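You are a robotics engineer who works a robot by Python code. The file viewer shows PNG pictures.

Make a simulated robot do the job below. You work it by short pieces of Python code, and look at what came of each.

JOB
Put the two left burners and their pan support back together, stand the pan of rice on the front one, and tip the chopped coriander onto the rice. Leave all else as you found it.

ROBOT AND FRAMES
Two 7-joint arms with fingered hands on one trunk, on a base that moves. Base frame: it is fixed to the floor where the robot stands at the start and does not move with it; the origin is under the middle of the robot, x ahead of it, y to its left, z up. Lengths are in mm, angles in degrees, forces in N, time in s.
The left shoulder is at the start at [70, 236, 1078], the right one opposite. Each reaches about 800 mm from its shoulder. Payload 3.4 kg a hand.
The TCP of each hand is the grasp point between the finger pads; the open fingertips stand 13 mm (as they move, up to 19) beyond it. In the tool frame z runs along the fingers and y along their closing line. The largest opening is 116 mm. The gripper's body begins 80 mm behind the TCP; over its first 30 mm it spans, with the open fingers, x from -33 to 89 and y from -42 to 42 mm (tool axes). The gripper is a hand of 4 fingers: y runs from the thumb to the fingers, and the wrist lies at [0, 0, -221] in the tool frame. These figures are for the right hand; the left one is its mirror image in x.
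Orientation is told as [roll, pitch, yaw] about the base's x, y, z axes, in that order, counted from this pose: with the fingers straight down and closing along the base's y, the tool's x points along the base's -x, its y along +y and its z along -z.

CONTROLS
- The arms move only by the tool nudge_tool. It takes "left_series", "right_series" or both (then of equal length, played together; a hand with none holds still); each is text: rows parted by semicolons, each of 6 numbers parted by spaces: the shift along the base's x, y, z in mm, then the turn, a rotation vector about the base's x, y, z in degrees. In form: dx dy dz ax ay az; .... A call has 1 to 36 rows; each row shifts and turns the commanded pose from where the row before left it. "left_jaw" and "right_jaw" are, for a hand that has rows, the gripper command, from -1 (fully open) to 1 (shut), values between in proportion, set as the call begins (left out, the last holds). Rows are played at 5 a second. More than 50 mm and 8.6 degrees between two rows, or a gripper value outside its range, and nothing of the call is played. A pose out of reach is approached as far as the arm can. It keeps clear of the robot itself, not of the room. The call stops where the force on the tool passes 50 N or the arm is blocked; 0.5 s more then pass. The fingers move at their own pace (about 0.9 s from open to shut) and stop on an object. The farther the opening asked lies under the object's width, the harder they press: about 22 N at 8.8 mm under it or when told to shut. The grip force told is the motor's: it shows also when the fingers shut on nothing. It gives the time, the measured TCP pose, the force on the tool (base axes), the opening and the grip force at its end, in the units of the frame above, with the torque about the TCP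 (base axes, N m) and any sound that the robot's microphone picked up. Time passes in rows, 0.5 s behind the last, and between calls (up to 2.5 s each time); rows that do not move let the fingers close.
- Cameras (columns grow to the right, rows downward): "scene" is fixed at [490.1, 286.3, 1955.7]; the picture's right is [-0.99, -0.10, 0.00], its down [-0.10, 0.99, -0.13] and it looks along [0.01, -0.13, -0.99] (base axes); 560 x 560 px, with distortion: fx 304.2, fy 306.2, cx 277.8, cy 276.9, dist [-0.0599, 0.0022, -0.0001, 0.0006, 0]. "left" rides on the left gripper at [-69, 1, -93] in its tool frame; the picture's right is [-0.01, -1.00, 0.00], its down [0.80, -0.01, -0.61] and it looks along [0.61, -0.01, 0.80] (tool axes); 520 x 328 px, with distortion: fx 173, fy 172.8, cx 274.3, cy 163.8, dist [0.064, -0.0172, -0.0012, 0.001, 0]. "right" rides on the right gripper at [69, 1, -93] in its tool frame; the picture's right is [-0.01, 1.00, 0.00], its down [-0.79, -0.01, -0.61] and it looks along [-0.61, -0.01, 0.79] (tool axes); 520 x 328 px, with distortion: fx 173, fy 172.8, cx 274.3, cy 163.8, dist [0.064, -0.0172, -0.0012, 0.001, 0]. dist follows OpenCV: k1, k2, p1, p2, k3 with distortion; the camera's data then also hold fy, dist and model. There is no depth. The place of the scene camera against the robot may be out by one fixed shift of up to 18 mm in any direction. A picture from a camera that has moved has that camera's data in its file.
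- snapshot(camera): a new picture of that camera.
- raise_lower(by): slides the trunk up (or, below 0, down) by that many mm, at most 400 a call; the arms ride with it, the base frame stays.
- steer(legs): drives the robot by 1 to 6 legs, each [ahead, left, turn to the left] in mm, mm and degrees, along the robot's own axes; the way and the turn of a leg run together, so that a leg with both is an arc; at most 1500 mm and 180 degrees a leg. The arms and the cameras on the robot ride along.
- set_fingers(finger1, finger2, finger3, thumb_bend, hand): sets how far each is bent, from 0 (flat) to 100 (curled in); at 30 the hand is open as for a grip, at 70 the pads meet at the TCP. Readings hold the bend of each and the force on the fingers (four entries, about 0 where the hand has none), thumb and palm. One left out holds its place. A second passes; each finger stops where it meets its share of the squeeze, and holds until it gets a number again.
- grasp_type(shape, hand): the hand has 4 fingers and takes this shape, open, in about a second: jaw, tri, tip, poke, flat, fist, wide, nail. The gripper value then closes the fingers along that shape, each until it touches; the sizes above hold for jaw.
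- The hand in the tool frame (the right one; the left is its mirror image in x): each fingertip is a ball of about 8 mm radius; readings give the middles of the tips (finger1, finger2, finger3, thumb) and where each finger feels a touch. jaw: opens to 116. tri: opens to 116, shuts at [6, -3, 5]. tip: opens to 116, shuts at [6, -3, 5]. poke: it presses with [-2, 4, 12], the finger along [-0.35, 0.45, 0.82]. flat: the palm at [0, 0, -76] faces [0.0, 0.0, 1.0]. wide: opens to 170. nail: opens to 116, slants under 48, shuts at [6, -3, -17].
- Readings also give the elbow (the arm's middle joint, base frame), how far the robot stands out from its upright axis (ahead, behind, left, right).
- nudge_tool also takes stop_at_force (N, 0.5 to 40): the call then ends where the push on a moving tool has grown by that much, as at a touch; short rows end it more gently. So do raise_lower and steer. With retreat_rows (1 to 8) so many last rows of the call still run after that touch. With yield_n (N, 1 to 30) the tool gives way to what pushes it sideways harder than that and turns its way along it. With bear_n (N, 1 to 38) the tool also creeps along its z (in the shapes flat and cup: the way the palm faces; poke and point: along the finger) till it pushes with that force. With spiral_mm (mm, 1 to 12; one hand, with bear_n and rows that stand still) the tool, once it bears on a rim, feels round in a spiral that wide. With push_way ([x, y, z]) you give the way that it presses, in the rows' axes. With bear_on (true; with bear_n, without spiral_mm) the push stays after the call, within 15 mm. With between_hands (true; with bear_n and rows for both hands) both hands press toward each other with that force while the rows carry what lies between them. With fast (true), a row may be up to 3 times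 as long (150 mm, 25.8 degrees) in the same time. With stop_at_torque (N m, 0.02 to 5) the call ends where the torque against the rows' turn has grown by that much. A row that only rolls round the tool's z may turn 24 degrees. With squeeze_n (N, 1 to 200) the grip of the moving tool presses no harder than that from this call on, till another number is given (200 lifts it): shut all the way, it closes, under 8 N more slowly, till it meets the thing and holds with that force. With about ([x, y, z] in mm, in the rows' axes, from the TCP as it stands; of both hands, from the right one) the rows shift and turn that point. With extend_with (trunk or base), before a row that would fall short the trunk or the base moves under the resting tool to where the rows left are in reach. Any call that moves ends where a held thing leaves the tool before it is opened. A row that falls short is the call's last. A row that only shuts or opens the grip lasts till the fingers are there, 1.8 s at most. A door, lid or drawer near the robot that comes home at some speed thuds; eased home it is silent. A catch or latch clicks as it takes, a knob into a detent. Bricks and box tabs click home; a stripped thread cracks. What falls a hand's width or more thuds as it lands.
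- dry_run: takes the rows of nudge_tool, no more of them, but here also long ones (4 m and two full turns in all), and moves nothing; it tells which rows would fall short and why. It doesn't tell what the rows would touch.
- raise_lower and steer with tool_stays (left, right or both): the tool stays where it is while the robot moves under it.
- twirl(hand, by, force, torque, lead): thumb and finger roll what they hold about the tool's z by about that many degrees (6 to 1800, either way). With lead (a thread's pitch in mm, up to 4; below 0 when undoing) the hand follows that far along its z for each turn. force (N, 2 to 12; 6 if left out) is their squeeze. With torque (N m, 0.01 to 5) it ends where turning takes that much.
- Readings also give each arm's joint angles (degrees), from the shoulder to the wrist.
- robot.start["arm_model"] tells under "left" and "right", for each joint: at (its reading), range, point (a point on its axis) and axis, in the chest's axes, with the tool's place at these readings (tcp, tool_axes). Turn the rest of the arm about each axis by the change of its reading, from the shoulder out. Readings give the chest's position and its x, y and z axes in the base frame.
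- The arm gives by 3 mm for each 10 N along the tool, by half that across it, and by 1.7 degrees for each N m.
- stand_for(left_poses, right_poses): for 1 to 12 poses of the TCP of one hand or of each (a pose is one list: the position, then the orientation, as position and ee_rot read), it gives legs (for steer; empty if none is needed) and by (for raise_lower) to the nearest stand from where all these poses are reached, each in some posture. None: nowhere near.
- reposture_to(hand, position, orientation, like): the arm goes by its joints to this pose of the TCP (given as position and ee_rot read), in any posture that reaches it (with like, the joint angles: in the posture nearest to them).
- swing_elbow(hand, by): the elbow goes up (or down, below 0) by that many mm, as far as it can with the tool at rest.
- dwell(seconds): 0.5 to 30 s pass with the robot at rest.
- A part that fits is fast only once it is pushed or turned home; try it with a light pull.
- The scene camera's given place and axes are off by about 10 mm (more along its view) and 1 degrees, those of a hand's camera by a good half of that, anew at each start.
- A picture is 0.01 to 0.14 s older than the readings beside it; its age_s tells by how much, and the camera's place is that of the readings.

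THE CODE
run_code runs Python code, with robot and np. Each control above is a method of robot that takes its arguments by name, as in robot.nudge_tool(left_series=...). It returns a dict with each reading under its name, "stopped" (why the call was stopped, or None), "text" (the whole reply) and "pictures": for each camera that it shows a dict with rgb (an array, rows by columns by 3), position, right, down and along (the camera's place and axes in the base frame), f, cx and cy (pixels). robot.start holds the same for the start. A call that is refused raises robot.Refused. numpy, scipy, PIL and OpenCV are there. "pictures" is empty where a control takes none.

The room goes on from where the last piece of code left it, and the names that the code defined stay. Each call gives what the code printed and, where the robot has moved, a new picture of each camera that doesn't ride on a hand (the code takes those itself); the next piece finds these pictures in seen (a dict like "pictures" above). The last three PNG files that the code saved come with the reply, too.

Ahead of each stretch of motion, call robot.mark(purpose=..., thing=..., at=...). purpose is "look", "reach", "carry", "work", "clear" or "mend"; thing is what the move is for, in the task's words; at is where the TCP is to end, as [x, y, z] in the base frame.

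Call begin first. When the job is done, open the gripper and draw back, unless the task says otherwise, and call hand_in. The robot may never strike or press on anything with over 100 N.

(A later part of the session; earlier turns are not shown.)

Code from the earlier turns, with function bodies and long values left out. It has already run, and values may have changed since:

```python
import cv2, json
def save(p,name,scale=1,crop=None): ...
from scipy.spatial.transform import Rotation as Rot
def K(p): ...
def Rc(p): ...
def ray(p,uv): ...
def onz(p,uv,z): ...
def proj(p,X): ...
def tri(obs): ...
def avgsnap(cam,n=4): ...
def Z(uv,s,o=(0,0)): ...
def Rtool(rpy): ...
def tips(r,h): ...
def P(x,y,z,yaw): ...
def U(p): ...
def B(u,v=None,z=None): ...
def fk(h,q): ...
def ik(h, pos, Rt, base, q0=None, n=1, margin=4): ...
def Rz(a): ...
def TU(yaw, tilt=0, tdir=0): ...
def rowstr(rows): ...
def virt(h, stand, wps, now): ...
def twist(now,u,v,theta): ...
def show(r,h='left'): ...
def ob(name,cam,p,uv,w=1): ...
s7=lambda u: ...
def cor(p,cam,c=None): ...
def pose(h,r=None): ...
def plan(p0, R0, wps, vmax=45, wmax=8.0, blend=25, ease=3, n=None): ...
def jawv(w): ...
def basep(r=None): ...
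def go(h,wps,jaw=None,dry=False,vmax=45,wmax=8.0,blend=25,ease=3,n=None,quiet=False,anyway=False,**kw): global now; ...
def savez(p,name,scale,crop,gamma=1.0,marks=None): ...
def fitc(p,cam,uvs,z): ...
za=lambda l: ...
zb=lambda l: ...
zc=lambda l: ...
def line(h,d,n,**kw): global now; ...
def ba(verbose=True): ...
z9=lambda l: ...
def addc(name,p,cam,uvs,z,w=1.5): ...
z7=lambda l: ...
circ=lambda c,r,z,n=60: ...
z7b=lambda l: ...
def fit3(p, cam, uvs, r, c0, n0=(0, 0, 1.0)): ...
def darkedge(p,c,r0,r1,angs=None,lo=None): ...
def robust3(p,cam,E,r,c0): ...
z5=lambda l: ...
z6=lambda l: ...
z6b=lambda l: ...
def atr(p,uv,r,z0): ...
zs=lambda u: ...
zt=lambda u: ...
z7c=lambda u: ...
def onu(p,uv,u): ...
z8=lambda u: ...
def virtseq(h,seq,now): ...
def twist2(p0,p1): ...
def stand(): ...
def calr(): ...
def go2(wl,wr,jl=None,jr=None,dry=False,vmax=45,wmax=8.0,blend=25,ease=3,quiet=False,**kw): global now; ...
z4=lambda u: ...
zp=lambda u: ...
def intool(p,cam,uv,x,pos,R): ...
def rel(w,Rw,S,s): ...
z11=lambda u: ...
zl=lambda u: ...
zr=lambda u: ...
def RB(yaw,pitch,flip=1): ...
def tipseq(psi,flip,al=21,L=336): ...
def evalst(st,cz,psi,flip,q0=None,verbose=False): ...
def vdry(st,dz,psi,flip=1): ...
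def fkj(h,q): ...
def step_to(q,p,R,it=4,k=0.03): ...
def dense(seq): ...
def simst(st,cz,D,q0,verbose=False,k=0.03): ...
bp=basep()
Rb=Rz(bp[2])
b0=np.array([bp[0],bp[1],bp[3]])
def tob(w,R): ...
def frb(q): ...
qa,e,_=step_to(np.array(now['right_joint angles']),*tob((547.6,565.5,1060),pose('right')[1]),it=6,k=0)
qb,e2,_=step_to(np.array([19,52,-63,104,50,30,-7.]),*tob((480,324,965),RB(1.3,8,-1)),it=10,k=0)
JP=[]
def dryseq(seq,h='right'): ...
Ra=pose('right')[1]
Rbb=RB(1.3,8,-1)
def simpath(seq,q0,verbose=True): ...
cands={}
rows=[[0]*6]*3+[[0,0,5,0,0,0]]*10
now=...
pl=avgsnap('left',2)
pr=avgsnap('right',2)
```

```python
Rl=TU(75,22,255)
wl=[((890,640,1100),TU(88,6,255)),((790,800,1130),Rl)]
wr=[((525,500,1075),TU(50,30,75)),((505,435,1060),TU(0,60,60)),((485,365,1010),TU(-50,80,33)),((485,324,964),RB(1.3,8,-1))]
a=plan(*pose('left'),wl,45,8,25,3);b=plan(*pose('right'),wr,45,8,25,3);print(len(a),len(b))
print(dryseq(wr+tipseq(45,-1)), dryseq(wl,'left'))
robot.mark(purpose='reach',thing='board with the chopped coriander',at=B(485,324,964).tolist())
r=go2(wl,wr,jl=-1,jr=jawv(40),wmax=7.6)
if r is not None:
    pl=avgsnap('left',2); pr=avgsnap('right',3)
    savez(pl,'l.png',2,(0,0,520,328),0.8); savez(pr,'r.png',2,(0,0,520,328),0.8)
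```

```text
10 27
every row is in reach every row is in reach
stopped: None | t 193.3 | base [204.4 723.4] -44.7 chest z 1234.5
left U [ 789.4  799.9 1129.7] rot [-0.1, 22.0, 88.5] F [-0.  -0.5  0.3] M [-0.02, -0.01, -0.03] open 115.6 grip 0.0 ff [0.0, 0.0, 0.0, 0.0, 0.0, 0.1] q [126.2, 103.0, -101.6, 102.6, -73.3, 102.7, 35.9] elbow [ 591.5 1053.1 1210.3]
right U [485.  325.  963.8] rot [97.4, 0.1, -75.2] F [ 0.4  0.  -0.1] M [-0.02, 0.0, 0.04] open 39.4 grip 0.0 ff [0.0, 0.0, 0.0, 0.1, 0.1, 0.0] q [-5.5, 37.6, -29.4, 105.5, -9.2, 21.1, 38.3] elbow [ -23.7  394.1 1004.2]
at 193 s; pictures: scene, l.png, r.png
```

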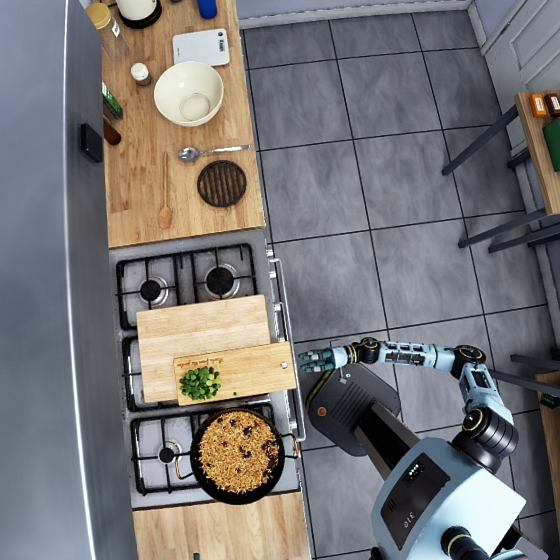

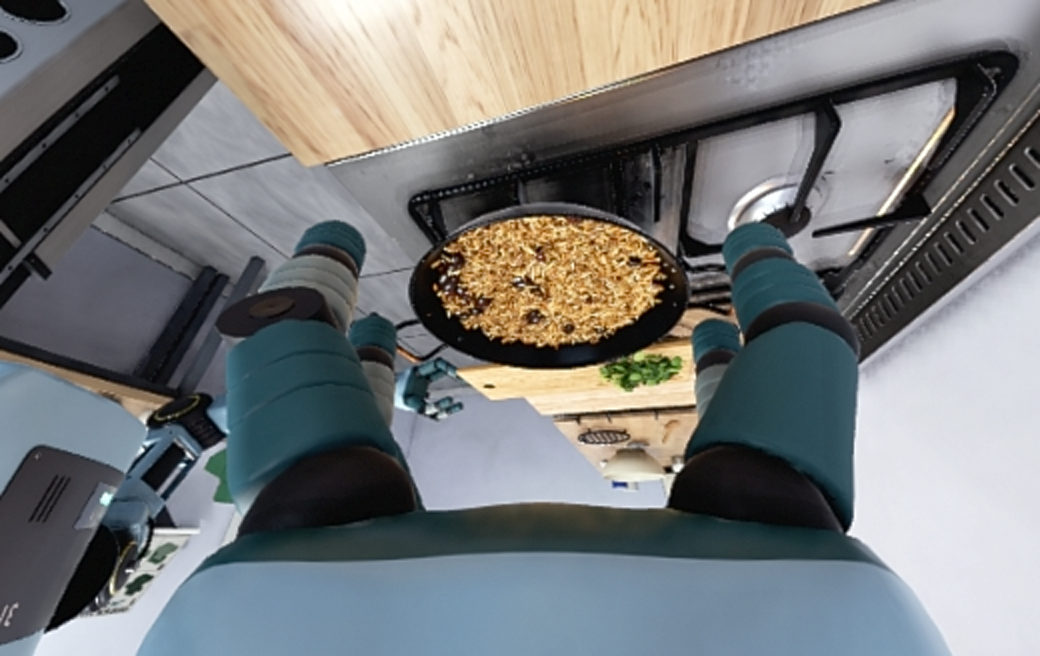

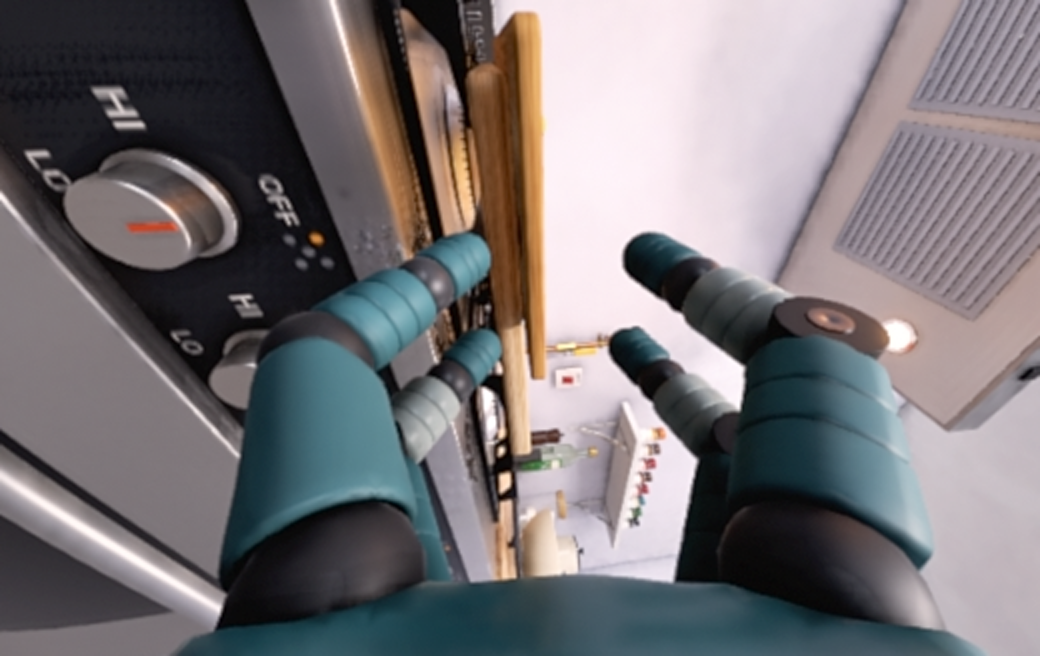

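```python
q=cor(pr,'r');print(U(q['position']))
marks=[(proj(q,[B(528.7,250.4,967),B(525,398.4,967),B(528.7,250.4,957),B(525,398.4,957),B(906,405,967),B(906,405,957)]),(255,0,0)),
(proj(q,[B(591,391,956.5),B(591,88,956.5),B(591,391,936.5),B(591,88,936.5)]),(0,255,0)),(proj(q,[B(558,v,897) for v in range(200,460,20)]),(0,255,255))]
savez(pr,'r.png',5,(130,0,330,240),0.8,marks)
ps=avgsnap('scene',3);qs=cor(ps,'s')
savez(ps,'s.png',5,(120,320,340,510),0.9,[(proj(qs,[B(528.7,250.4,967),B(525,398.4,967),B(909.5,259,967),B(906,405,967),B(485,325,964)]),(255,0,0)),(proj(qs,[B(732.5+148*np.cos(a),576+148*np.sin(a),983) for a in np.linspace(0,6.28,24)]),(0,255,255))])
pr_pre=pr;ps_pre=ps;pl_pre=pl
```

```text
[386.9 390.6 947.2]
at 193 s; pictures: r.png, s.png
```

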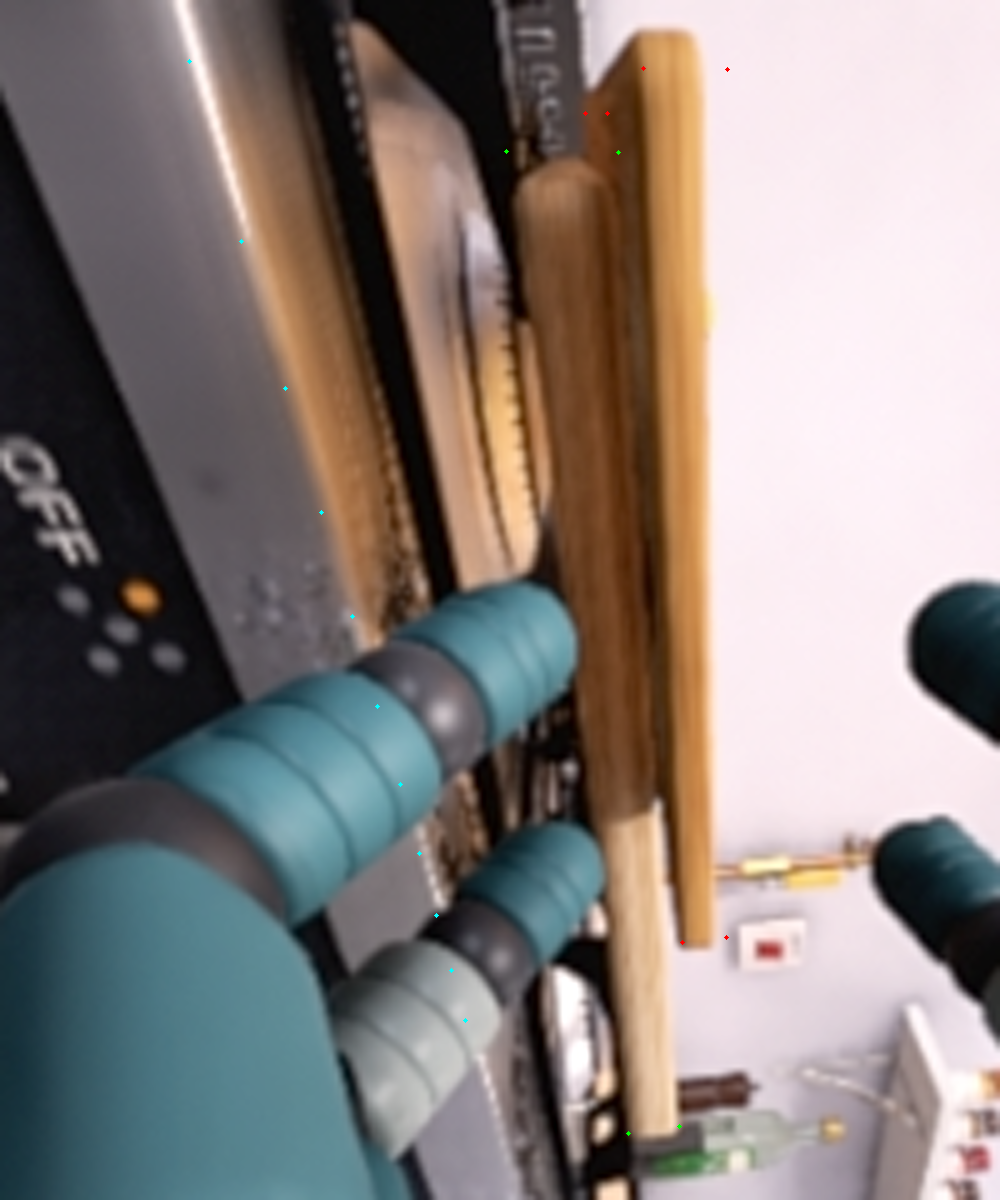

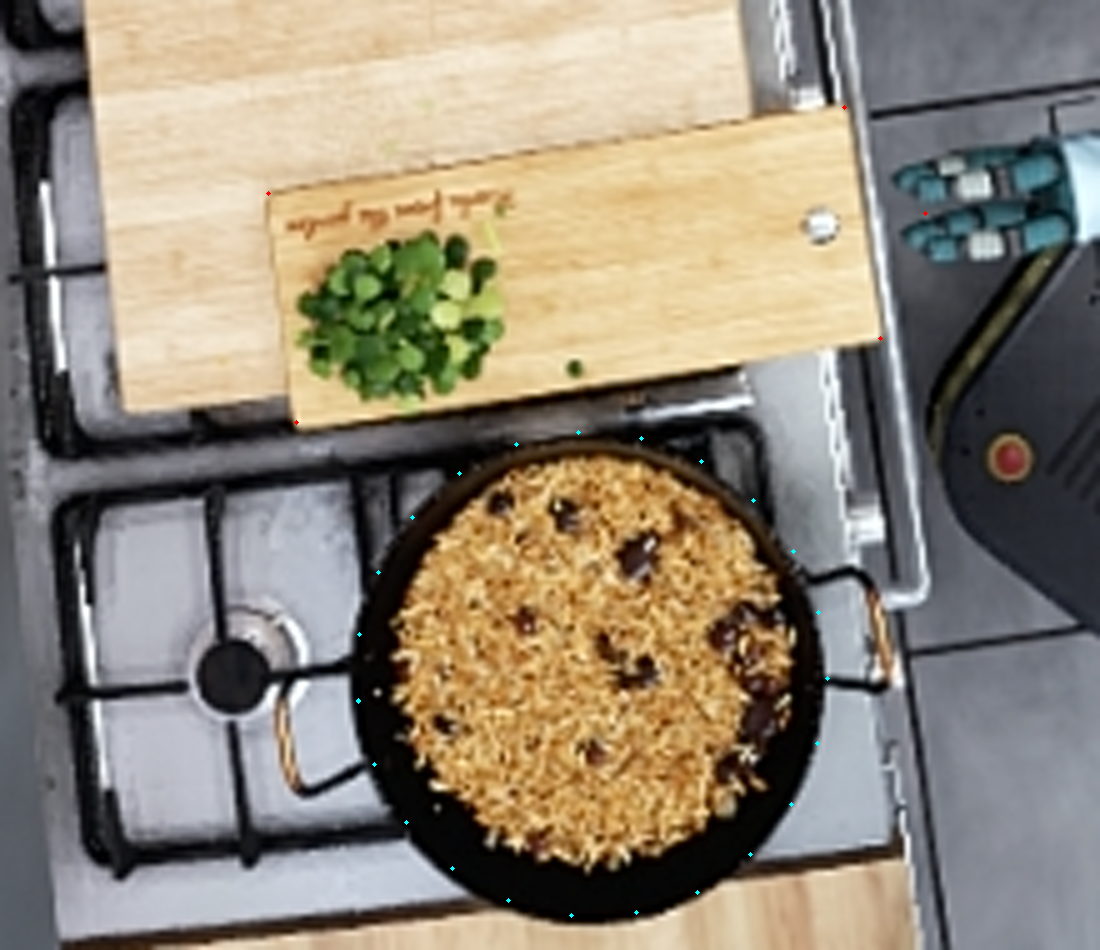

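```python
for uv in [(751,112),(740,10),(748,385)]: print(U(onz(qs,Z(uv,5,(120,320)),956.5)))
for uv in [(640,120),(705,120),(660,500),(710,500),(680,940),(712,940)]: print(onu(q,Z(uv,5,(130,0)),527))
robot.mark(purpose='reach',thing='board with the chopped coriander',at=B(568,327,961).tolist())
r=go('right',[((545,326.5,961.5),RB(1.3,11,-1))],jaw=jawv(26),vmax=20,ease=2,stop_at_force=None) if False else go('right',[((545,326.5,961),RB(1.3,11,-1))],jaw=jawv(26),vmax=20,ease=1)
if r is not None and r['stopped'] is None and abs(r['right_force'][2])<2:
    r=go('right',[((568,327,961),RB(1.3,12,-1))],vmax=5,ease=1,stop_at_force=4)
pr=avgsnap('right',2);savez(pr,'r.png',2,(0,0,520,328),0.8);print(now['right_fingertips'])
```

```text
[589.5 247.  956.5]
[588.3 180.3 956.5]
[613.5 419.5 956.5]
[527.  393.9 956.5]
[527.  393.9 964.6]
[527.  349.1 956.6]
[527.  348.7 964.5]
[527.  252.7 956.4]
[527.  251.7 963.6]
stopped: None | t 194.8 | base [204.4 723.4] -44.7 chest z 1234.5
right U [544.2 327.4 961.8] rot [101.2, 0.0, -75.3] F [0.6 0.3 0.1] M [-0.01, 0.01, 0.01] open 26.2 grip 0.1 ff [0.1, 0.0, 0.1, 0.1, 0.0, 0.0] q [4.8, 26.9, -34.3, 93.2, -11.0, 23.6, 36.4] elbow [ 39.4 399.2 985.4]
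stopped: None | t 196.5 | base [204.4 723.4] -44.7 chest z 1234.5
right U [569.4 325.2 961.3] rot [102.0, -0.1, -75.1] F [-0.5  0.1 -0.3] M [-0.03, -0.0, -0.02] open 26.2 grip 0.1 ff [0.0, 0.0, 0.1, 0.0, 0.0, 0.0] q [8.8, 23.0, -35.7, 87.7, -11.5, 24.6, 35.9] elbow [ 66.  399.6 982.9]
[[19.1, 21.5, 3.8], [-18.8, 21.1, 5.8], [-19.0, -21.4, 5.0], [18.6, -21.8, 5.2]]
at 197 s; pictures: scene, r.png
```

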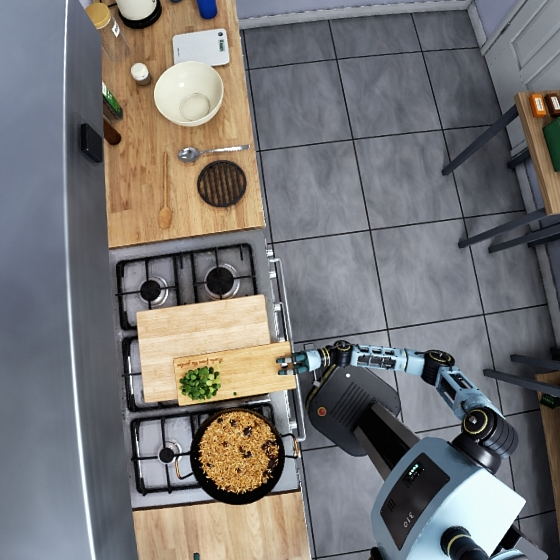

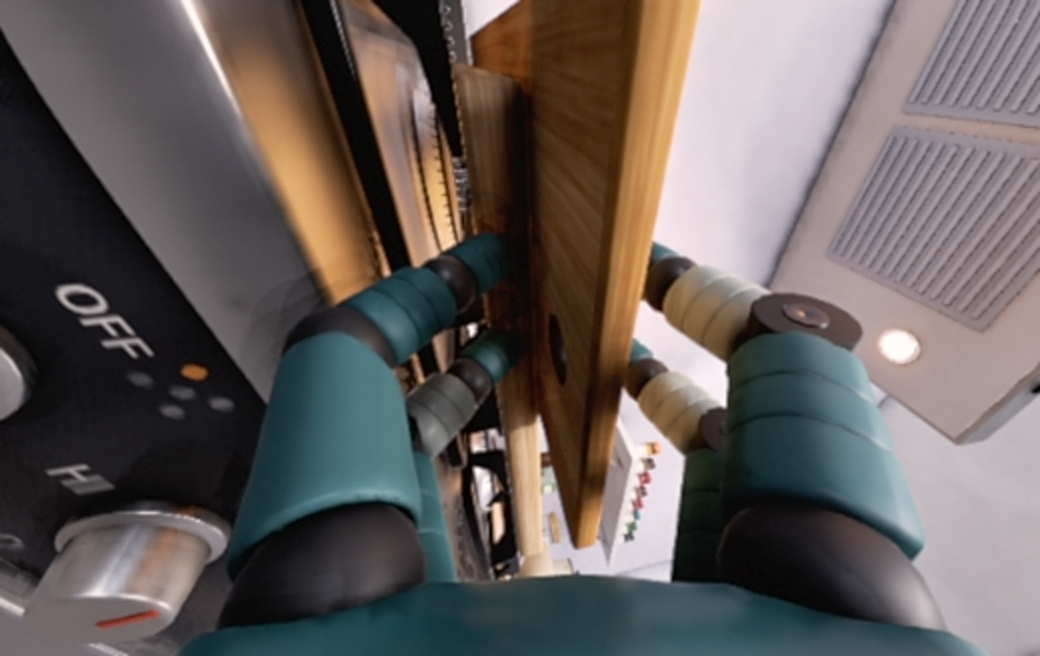

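```python
robot.mark(purpose='carry',thing='board with the chopped coriander',at=B(568,327,976).tolist())
now=robot.nudge_tool(right_series=rowstr([[0]*6]*3),right_jaw=1,squeeze_n=200);show(now,'right');print(now['right_fingertips'],now['right_bend'])
grip0=pose('right');pr_g0=avgsnap('right',2)
r=go('right',[((568,327,975),RB(1.3,21,-1))],vmax=3,wmax=1.5,ease=2)
print(now['right_fingertips'],now['right_bend'])
pr=avgsnap('right',2);savez(pr,'r.png',2,(0,0,520,328),0.8)
pl=avgsnap('left',2);savez(pl,'l.png',4,(170,80,390,230),0.8)
```

```text
stopped: None | t 198.3 | base [204.4 723.4] -44.7 chest z 1233.8
right U [568.5 325.3 958.3] rot [101.8, -0.3, -75.3] F [0.5 0.4 0.4] M [-0.11, 0.06, 0.02] open 4.1 grip 22.0 ff [19.1, 20.4, 18.8, 0.1, 22.6, 0.0] q [8.7, 23.1, -35.8, 87.7, -11.6, 24.5, 35.8] elbow [ 66.  399.6 982.9]
  > left_mean force: [0.11, 0.07, -0.12]
  > right_mean force: [0.22, 0.09, -0.06]
  > right_touch: [[19.5, 5.8, 3.1], [-19.1, 4.9, 3.9], [-18.8, -3.0, 4.3], [18.1, -3.8, 5.1]]
[[18.8, 9.9, 4.6], [-18.5, 9.7, 5.1], [-18.6, -8.2, 4.6], [19.1, -8.1, 3.7]] [69.0, 69.0, 70.0, 69.0]
stopped: None | t 200.6 | base [204.4 723.4] -44.7 chest z 1233.8
right U [568.3 325.9 975.9] rot [111.2, 0.5, -75.1] F [-0.1  0.  -2.8] M [-0.08, 0.35, -0.01] open 4.9 grip 21.7 ff [23.0, 24.0, 24.0, 0.0, 25.8, 0.1] q [8.3, 17.4, -32.4, 81.9, -10.0, 35.8, 31.8] elbow [ 79.7 418.  974. ]
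  > right_touch: [[18.9, 8.2, 2.4], [-18.5, 6.9, 2.7], [-19.1, -3.2, 4.7], [19.6, -2.8, 4.9]]
[[19.5, 11.6, 4.5], [-19.3, 11.2, 5.2], [-18.5, -7.7, 3.1], [19.3, -6.8, 2.9]] [67.0, 67.0, 71.0, 69.0]
at 201 s; pictures: scene, r.png, l.png
```

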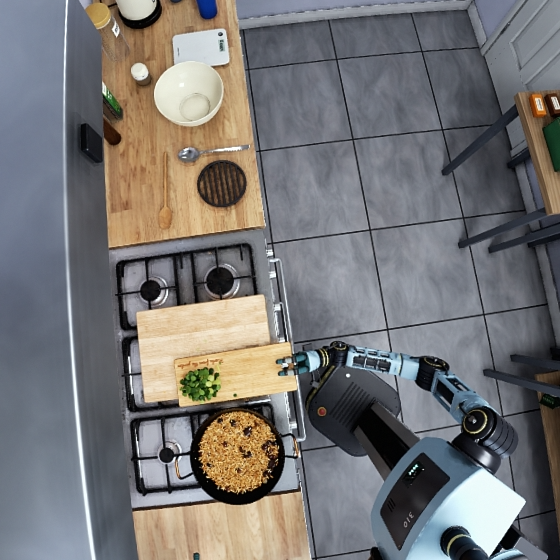

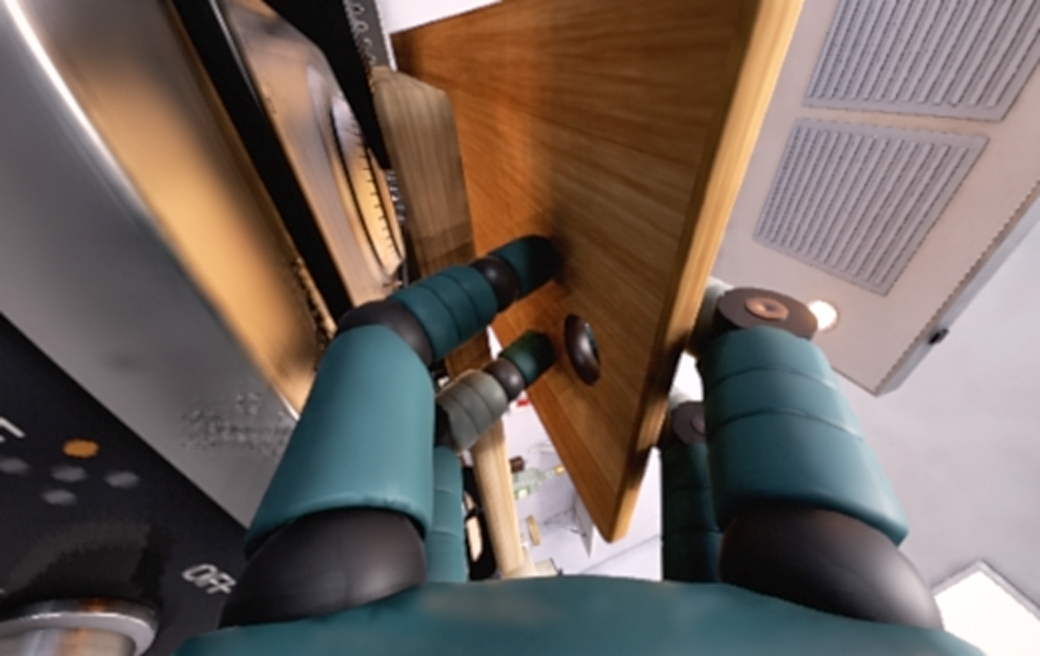

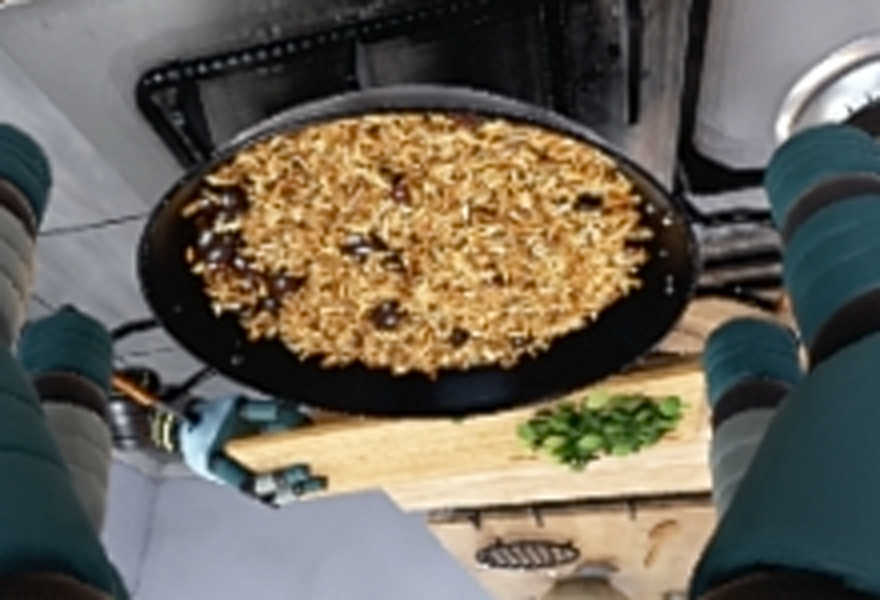

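```python
q=cor(pr,'r');print('far-left underside',onu(q,Z((392,33),2),905))
r=go('right',[((567,327,1000),RB(1.3,22.5,-1))],vmax=6,wmax=1.0,ease=2)
print(now['right_fingertips'],now['right_bend'])
pr=avgsnap('right',3);savez(pr,'r.png',2,(0,0,520,328),0.8)
q=cor(pr,'r')
savez(pr,'r2.png',4,(150,0,420,290),0.7,[(proj(q,[B(905,407,z) for z in range(960,1011,10)]),(255,0,0)),(proj(q,[B(908,259,z) for z in range(960,1011,10)]),(0,255,0)),(proj(q,[B(526,252,z) for z in range(980,1011,10)]),(0,255,255))])
```

```text
far-left underside [905.  412.2 961.9]
stopped: None | t 203.0 | base [204.4 723.4] -44.7 chest z 1233.8
right U [ 568.1  327.7 1000.6] rot [112.5, -0.3, -75.0] F [ 0.2 -0.4 -3.5] M [-0.06, 0.51, 0.01] open 4.2 grip 22.4 ff [24.2, 25.4, 26.4, 0.0, 26.4, 0.0] q [8.0, 18.7, -32.1, 86.6, -9.9, 33.5, 32.3] elbow [ 75.7 415.6 977.2]
  > right_touch: [[18.8, 7.7, 1.6], [-18.9, 7.4, 2.8], [-19.7, -2.3, 4.9], [19.4, -2.9, 4.7]]
[[18.8, 12.6, 5.3], [-19.3, 11.2, 5.2], [-18.5, -7.7, 3.1], [19.3, -6.8, 2.9]] [67.0, 67.0, 71.0, 73.0]
at 203 s; pictures: scene, r.png, r2.png
```

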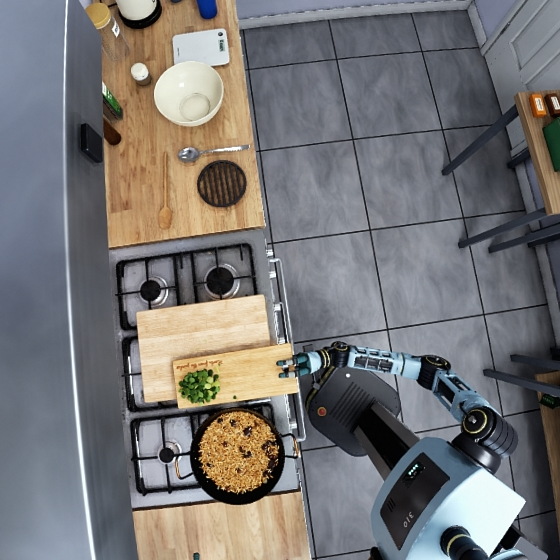

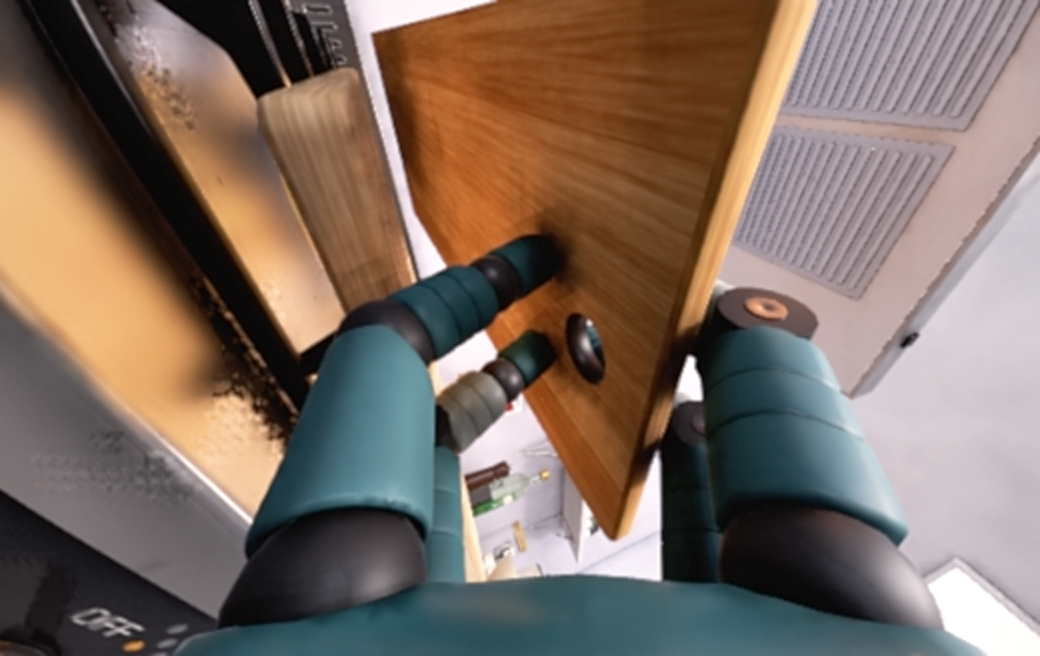

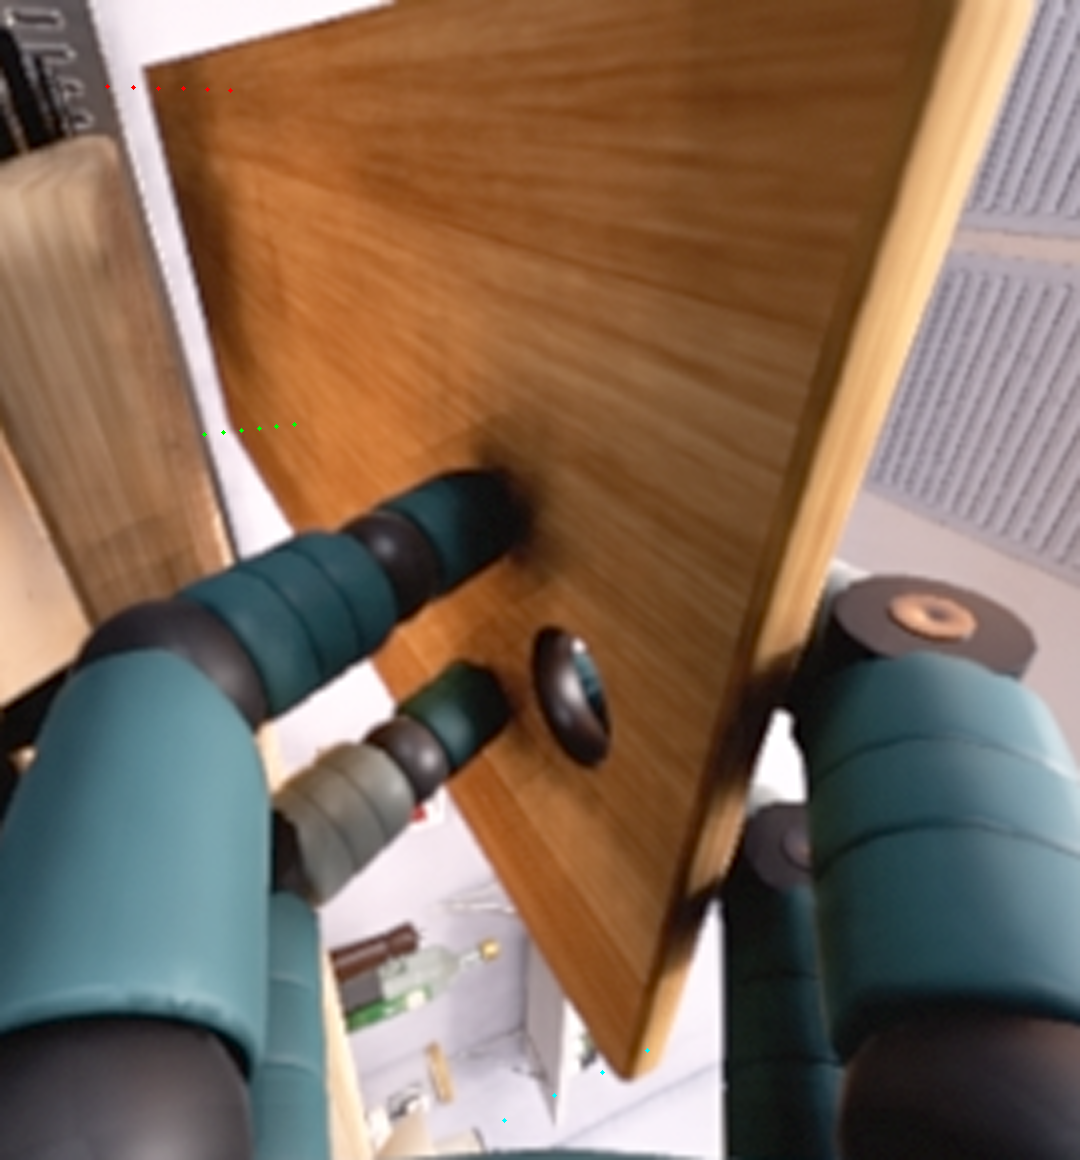

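```python
pr2=avgsnap('right',2)
def corner_px(p,guess,r=8):
    g=p['rgb'].astype(np.float32).mean(2);c=np.array([[guess]],np.float32)
    cv2.cornerSubPix(g,c,(3,3),(-1,-1),(cv2.TERM_CRITERIA_EPS+cv2.TERM_CRITERIA_COUNT,30,0.01));return c[0,0]
c1=corner_px(pr,Z((145,67),4,(150,0)));c2=corner_px(pr2,Z((145,67),4,(150,0)));print(c1,c2)
q=cor(pr2,'r');FLc=onu(q,c2,905);print(FLc,onu(q,Z((228,415),4,(150,0)),908))
AL=27.0;LL=339
def bpose(lip,psi,beta,roll=0):
    d=np.array([np.cos(np.radians(psi)),np.sin(np.radians(psi)),0]);ax=d*np.cos(np.radians(beta))-[0,0,np.sin(np.radians(beta))]
    R=Rot.from_rotvec(B(ax)*np.radians(roll)).as_matrix()@RB(psi,AL-beta,-1)
    return np.array(lip,float)-LL*ax,R
PSI=45;dd=np.array([np.cos(np.radians(PSI)),np.sin(np.radians(PSI))]);nn=np.array([-dd[1],dd[0]])
LIP=np.array([732.5,578])-35*dd-8*nn;print(LIP)
w1=[((566,327,1030),RB(2,AL+1,-1)),((530,322,1038),RB(20,AL+1,-1)),bpose([*LIP,1036],PSI,0,1)]
w2=[bpose([*LIP,z],PSI,b,1) for b,z in ((10,1020),(20,1004),(30,992),(40,988),(50,988),(60,988))]
print([np.round(w) for w,R in w1+w2]);print(dryseq(w1+w2+w2[::-1]+w1[::-1]))
if np.linalg.norm(c1-c2)<2:
    robot.mark(purpose='carry',thing='board with the chopped coriander',at=B(w1[-1][0]).tolist())
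    r=go('right',w1,vmax=12,wmax=3.2,blend=10,ease=4)
    pr=avgsnap('right',2);savez(pr,'r.png',2,(0,0,520,328),0.8);print(corner_px(pr,c2))
    pl=avgsnap('left',2);savez(pl,'l.png',4,(170,80,390,250),0.8)
    ps=avgsnap('scene',2);savez(ps,'s.png',4,(120,300,370,510),0.9)
```

```text
[185.   16.2] [185.   16.2]
[905.  413.5 975.6] [908.  268.  975.1]
[713.4 547.6]
[array([ 566,  327, 1030]), array([ 530,  322, 1038]), array([ 474.,  308., 1036.]), array([ 477.,  312., 1079.]), array([ 488.,  322., 1120.]), array([ 506.,  340., 1162.]), array([ 530.,  364., 1206.]), array([ 559.,  394., 1248.]), array([ 594.,  428., 1282.])]
every row is in reach
stopped: None | t 207.4 | base [204.4 723.4] -44.7 chest z 1234.5
right U [ 473.1  308.4 1036.3] rot [117.0, 1.0, -31.6] F [-0.1 -0.1 -3.7] M [-0.37, 0.37, 0.02] open 3.0 grip 21.9 ff [25.1, 24.3, 25.0, 0.0, 27.6, 0.1] q [29.8, 35.1, -45.4, 67.5, -10.9, 80.4, 67.3] elbow [  81.1  312.2 1040.2]
  > right_touch: [[18.7, 7.5, 1.7], [-18.0, 7.2, 4.0], [-19.2, -4.6, 5.8], [19.3, -3.0, 5.4]]
[186.6  17.2]
at 207 s; pictures: scene, r.png, l.png, s.png
```

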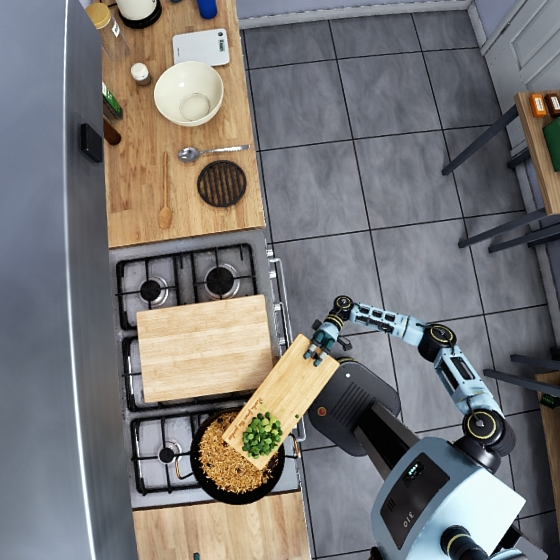

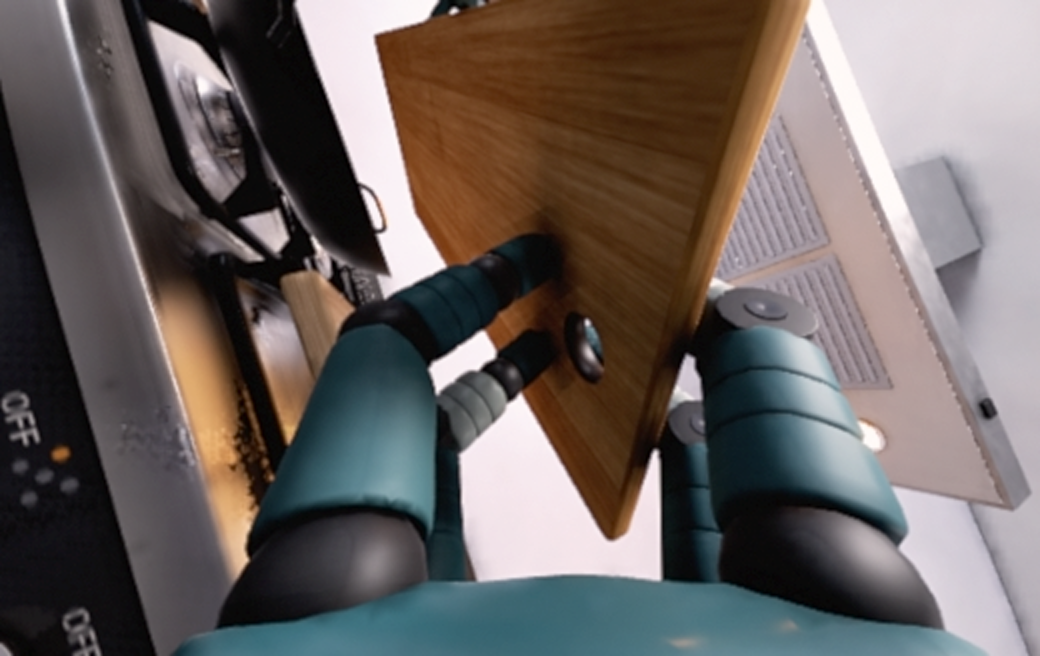

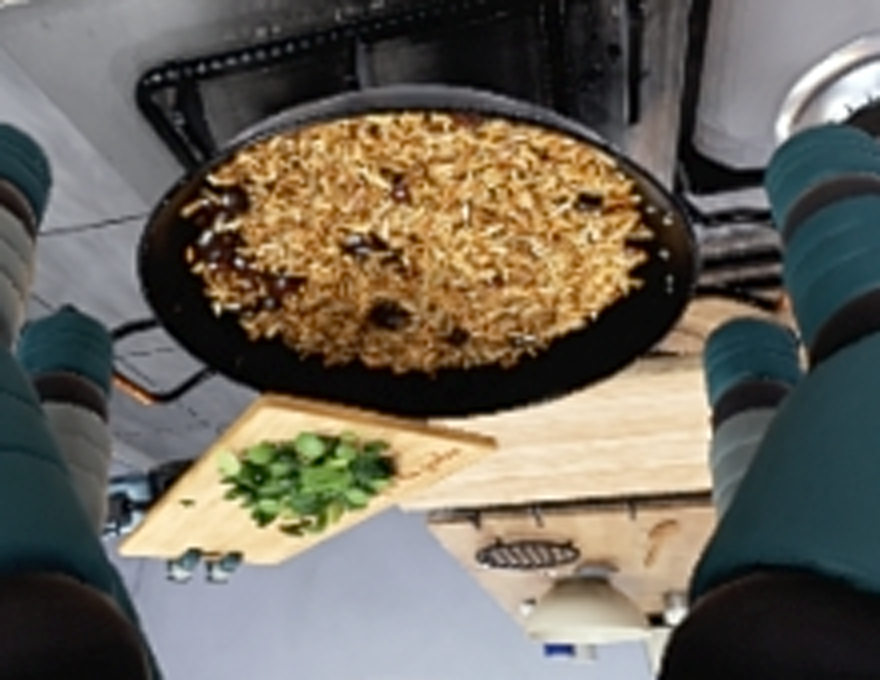

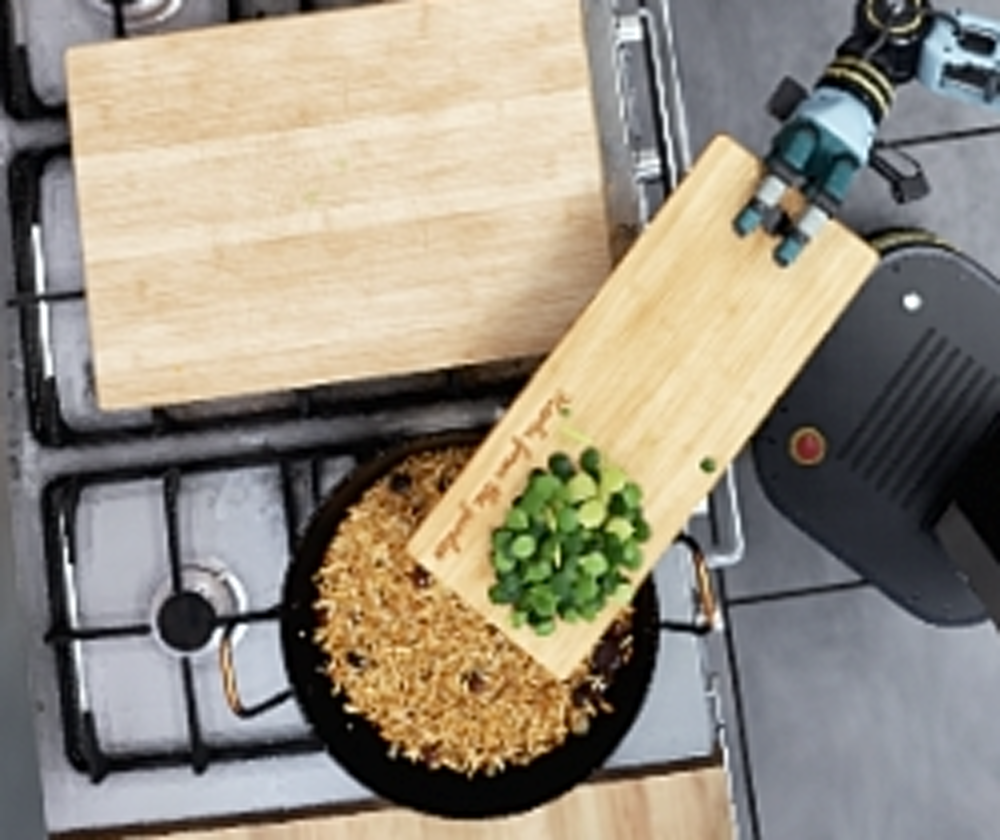

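```python
qs=cor(ps,'s')
print([np.round(U(onz(qs,Z(uv,4,(120,300)),1040))) for uv in [(407,547),(562,681),(724,134),(880,255)]])
LIP=np.array([732.5,578])-27*dd-14*nn
w2=[bpose([*LIP,z],PSI,b,2) for b,z in ((10,1016),(20,999),(30,989),(40,986))]
robot.mark(purpose='work',thing='chopped coriander onto the rice',at=B(w2[-1][0]).tolist())
r=go('right',w2,vmax=12,wmax=2.0,blend=10,ease=3)
pr=avgsnap('right',2);savez(pr,'r.png',2,(0,0,520,328),0.8);print(corner_px(pr,c2))
pl=avgsnap('left',2);savez(pl,'l.png',4,(170,80,390,270),0.8)
ps=avgsnap('scene',2);savez(ps,'s.png',4,(120,300,370,510),0.9)
```

```text
[array([ 763.,  495., 1040.]), array([ 661.,  604., 1040.]), array([ 490.,  226., 1040.]), array([ 386.,  330., 1040.])]
stopped: None | t 212.7 | base [204.4 723.4] -44.7 chest z 1234.5
right U [ 539.6  364.7 1202.9] rot [77.2, 1.7, -32.7] F [ 0.6  0.1 -3.7] M [-0.3, 0.3, 0.0] open 2.6 grip 22.0 ff [23.5, 23.6, 24.4, 0.1, 25.4, 0.0] q [71.3, 49.2, -62.8, 99.4, -40.7, 50.4, 122.8] elbow [  88.1  238.3 1181.8]
  > right_touch: [[17.8, 7.9, 2.4], [-18.2, 6.6, 3.3], [-19.3, -3.8, 6.0], [18.2, -3.6, 5.8]]
[185.   16.2]
at 213 s; pictures: scene, r.png, l.png, s.png
```

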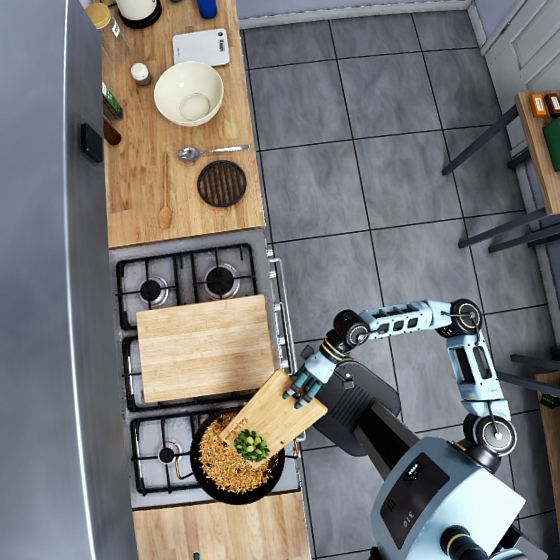

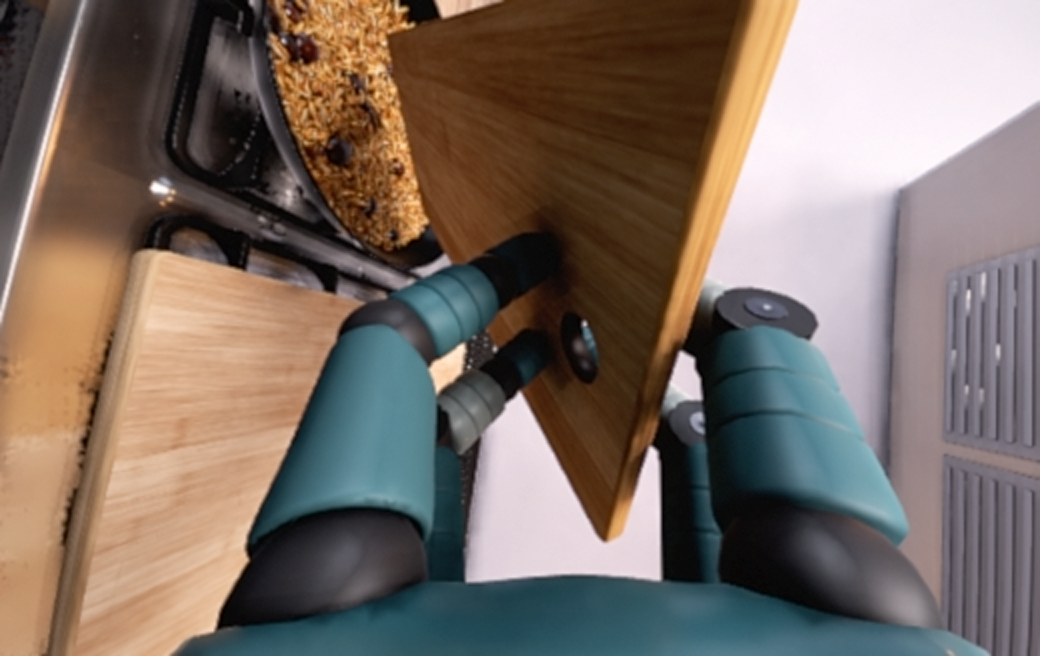

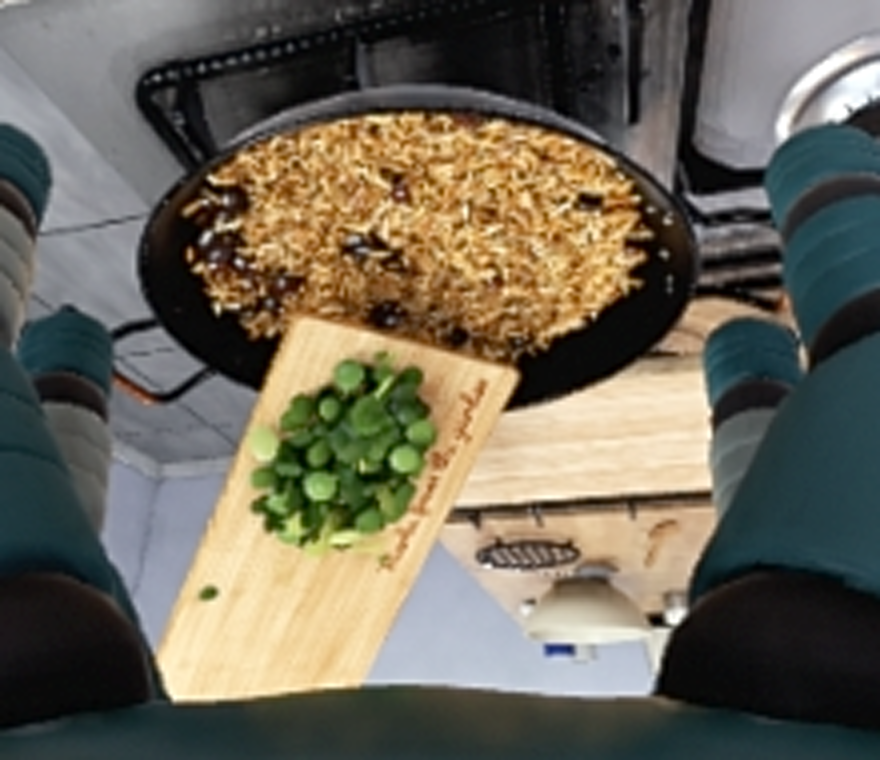

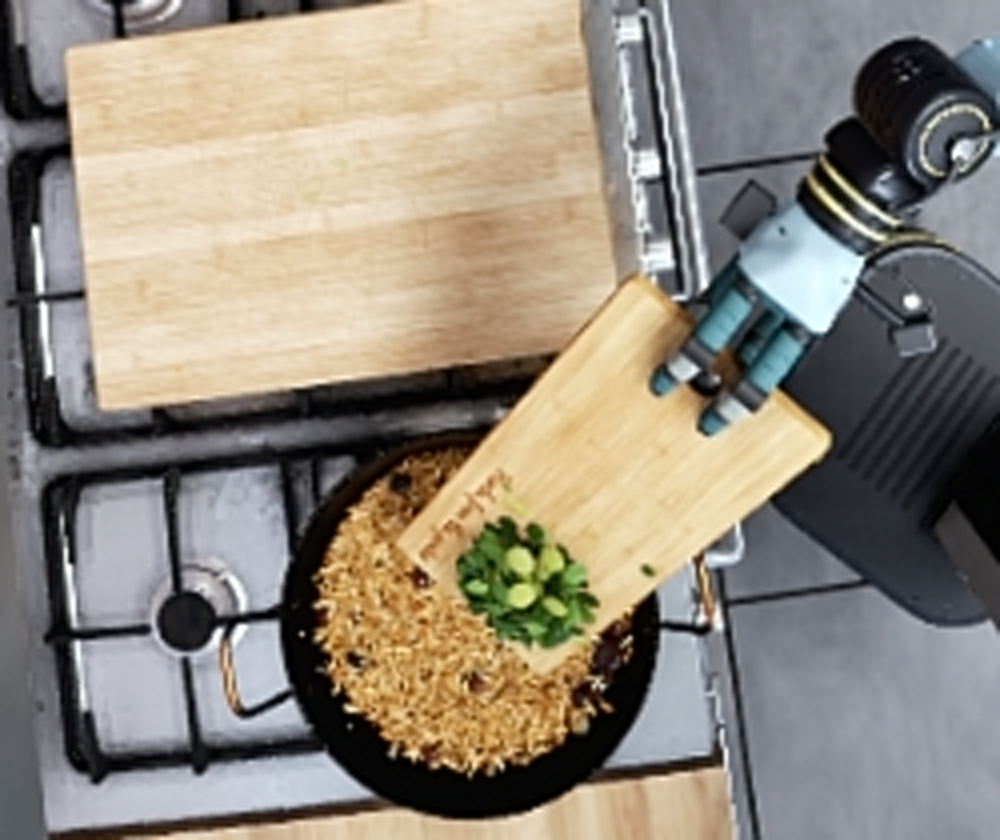

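```python
w3=[bpose([*(LIP-k*dd),z],PSI,b,2) for b,z,k in ((50,981,2),(60,980,4))]
print(dryseq(w3+[bpose([*(LIP-6*dd),980],PSI,70,2),bpose([*(LIP-6*dd),980],PSI,80,2)]))
robot.mark(purpose='work',thing='chopped coriander onto the rice',at=B(w3[-1][0]).tolist())
r=go('right',w3,vmax=12,wmax=1.6,blend=10,ease=2)
pr=avgsnap('right',2);savez(pr,'r.png',2,(0,0,520,328),0.8)
pl=avgsnap('left',2);savez(pl,'l.png',4,(170,80,390,270),0.8)
ps=avgsnap('scene',2);savez(ps,'s.png',4,(120,300,370,510),0.9)
```

```text
every row is in reach
stopped: None | t 216.4 | base [204.4 723.4] -44.7 chest z 1233.4
right U [ 601.6  427.8 1273.4] rot [56.9, 1.0, -33.4] F [ 0.6  0.5 -2.9] M [-0.21, 0.19, -0.03] open 2.5 grip 21.6 ff [21.7, 22.7, 22.7, 0.0, 23.9, 0.1] q [99.8, 28.9, -74.2, 85.6, -54.6, 60.8, 149.5] elbow [ 185.1  259.  1284.3]
  > right_touch: [[19.1, 6.3, 1.3], [-18.2, 5.2, 3.2], [-19.1, -4.9, 5.4], [18.0, -3.7, 5.7]]
at 216 s; pictures: scene, r.png, l.png, s.png
```

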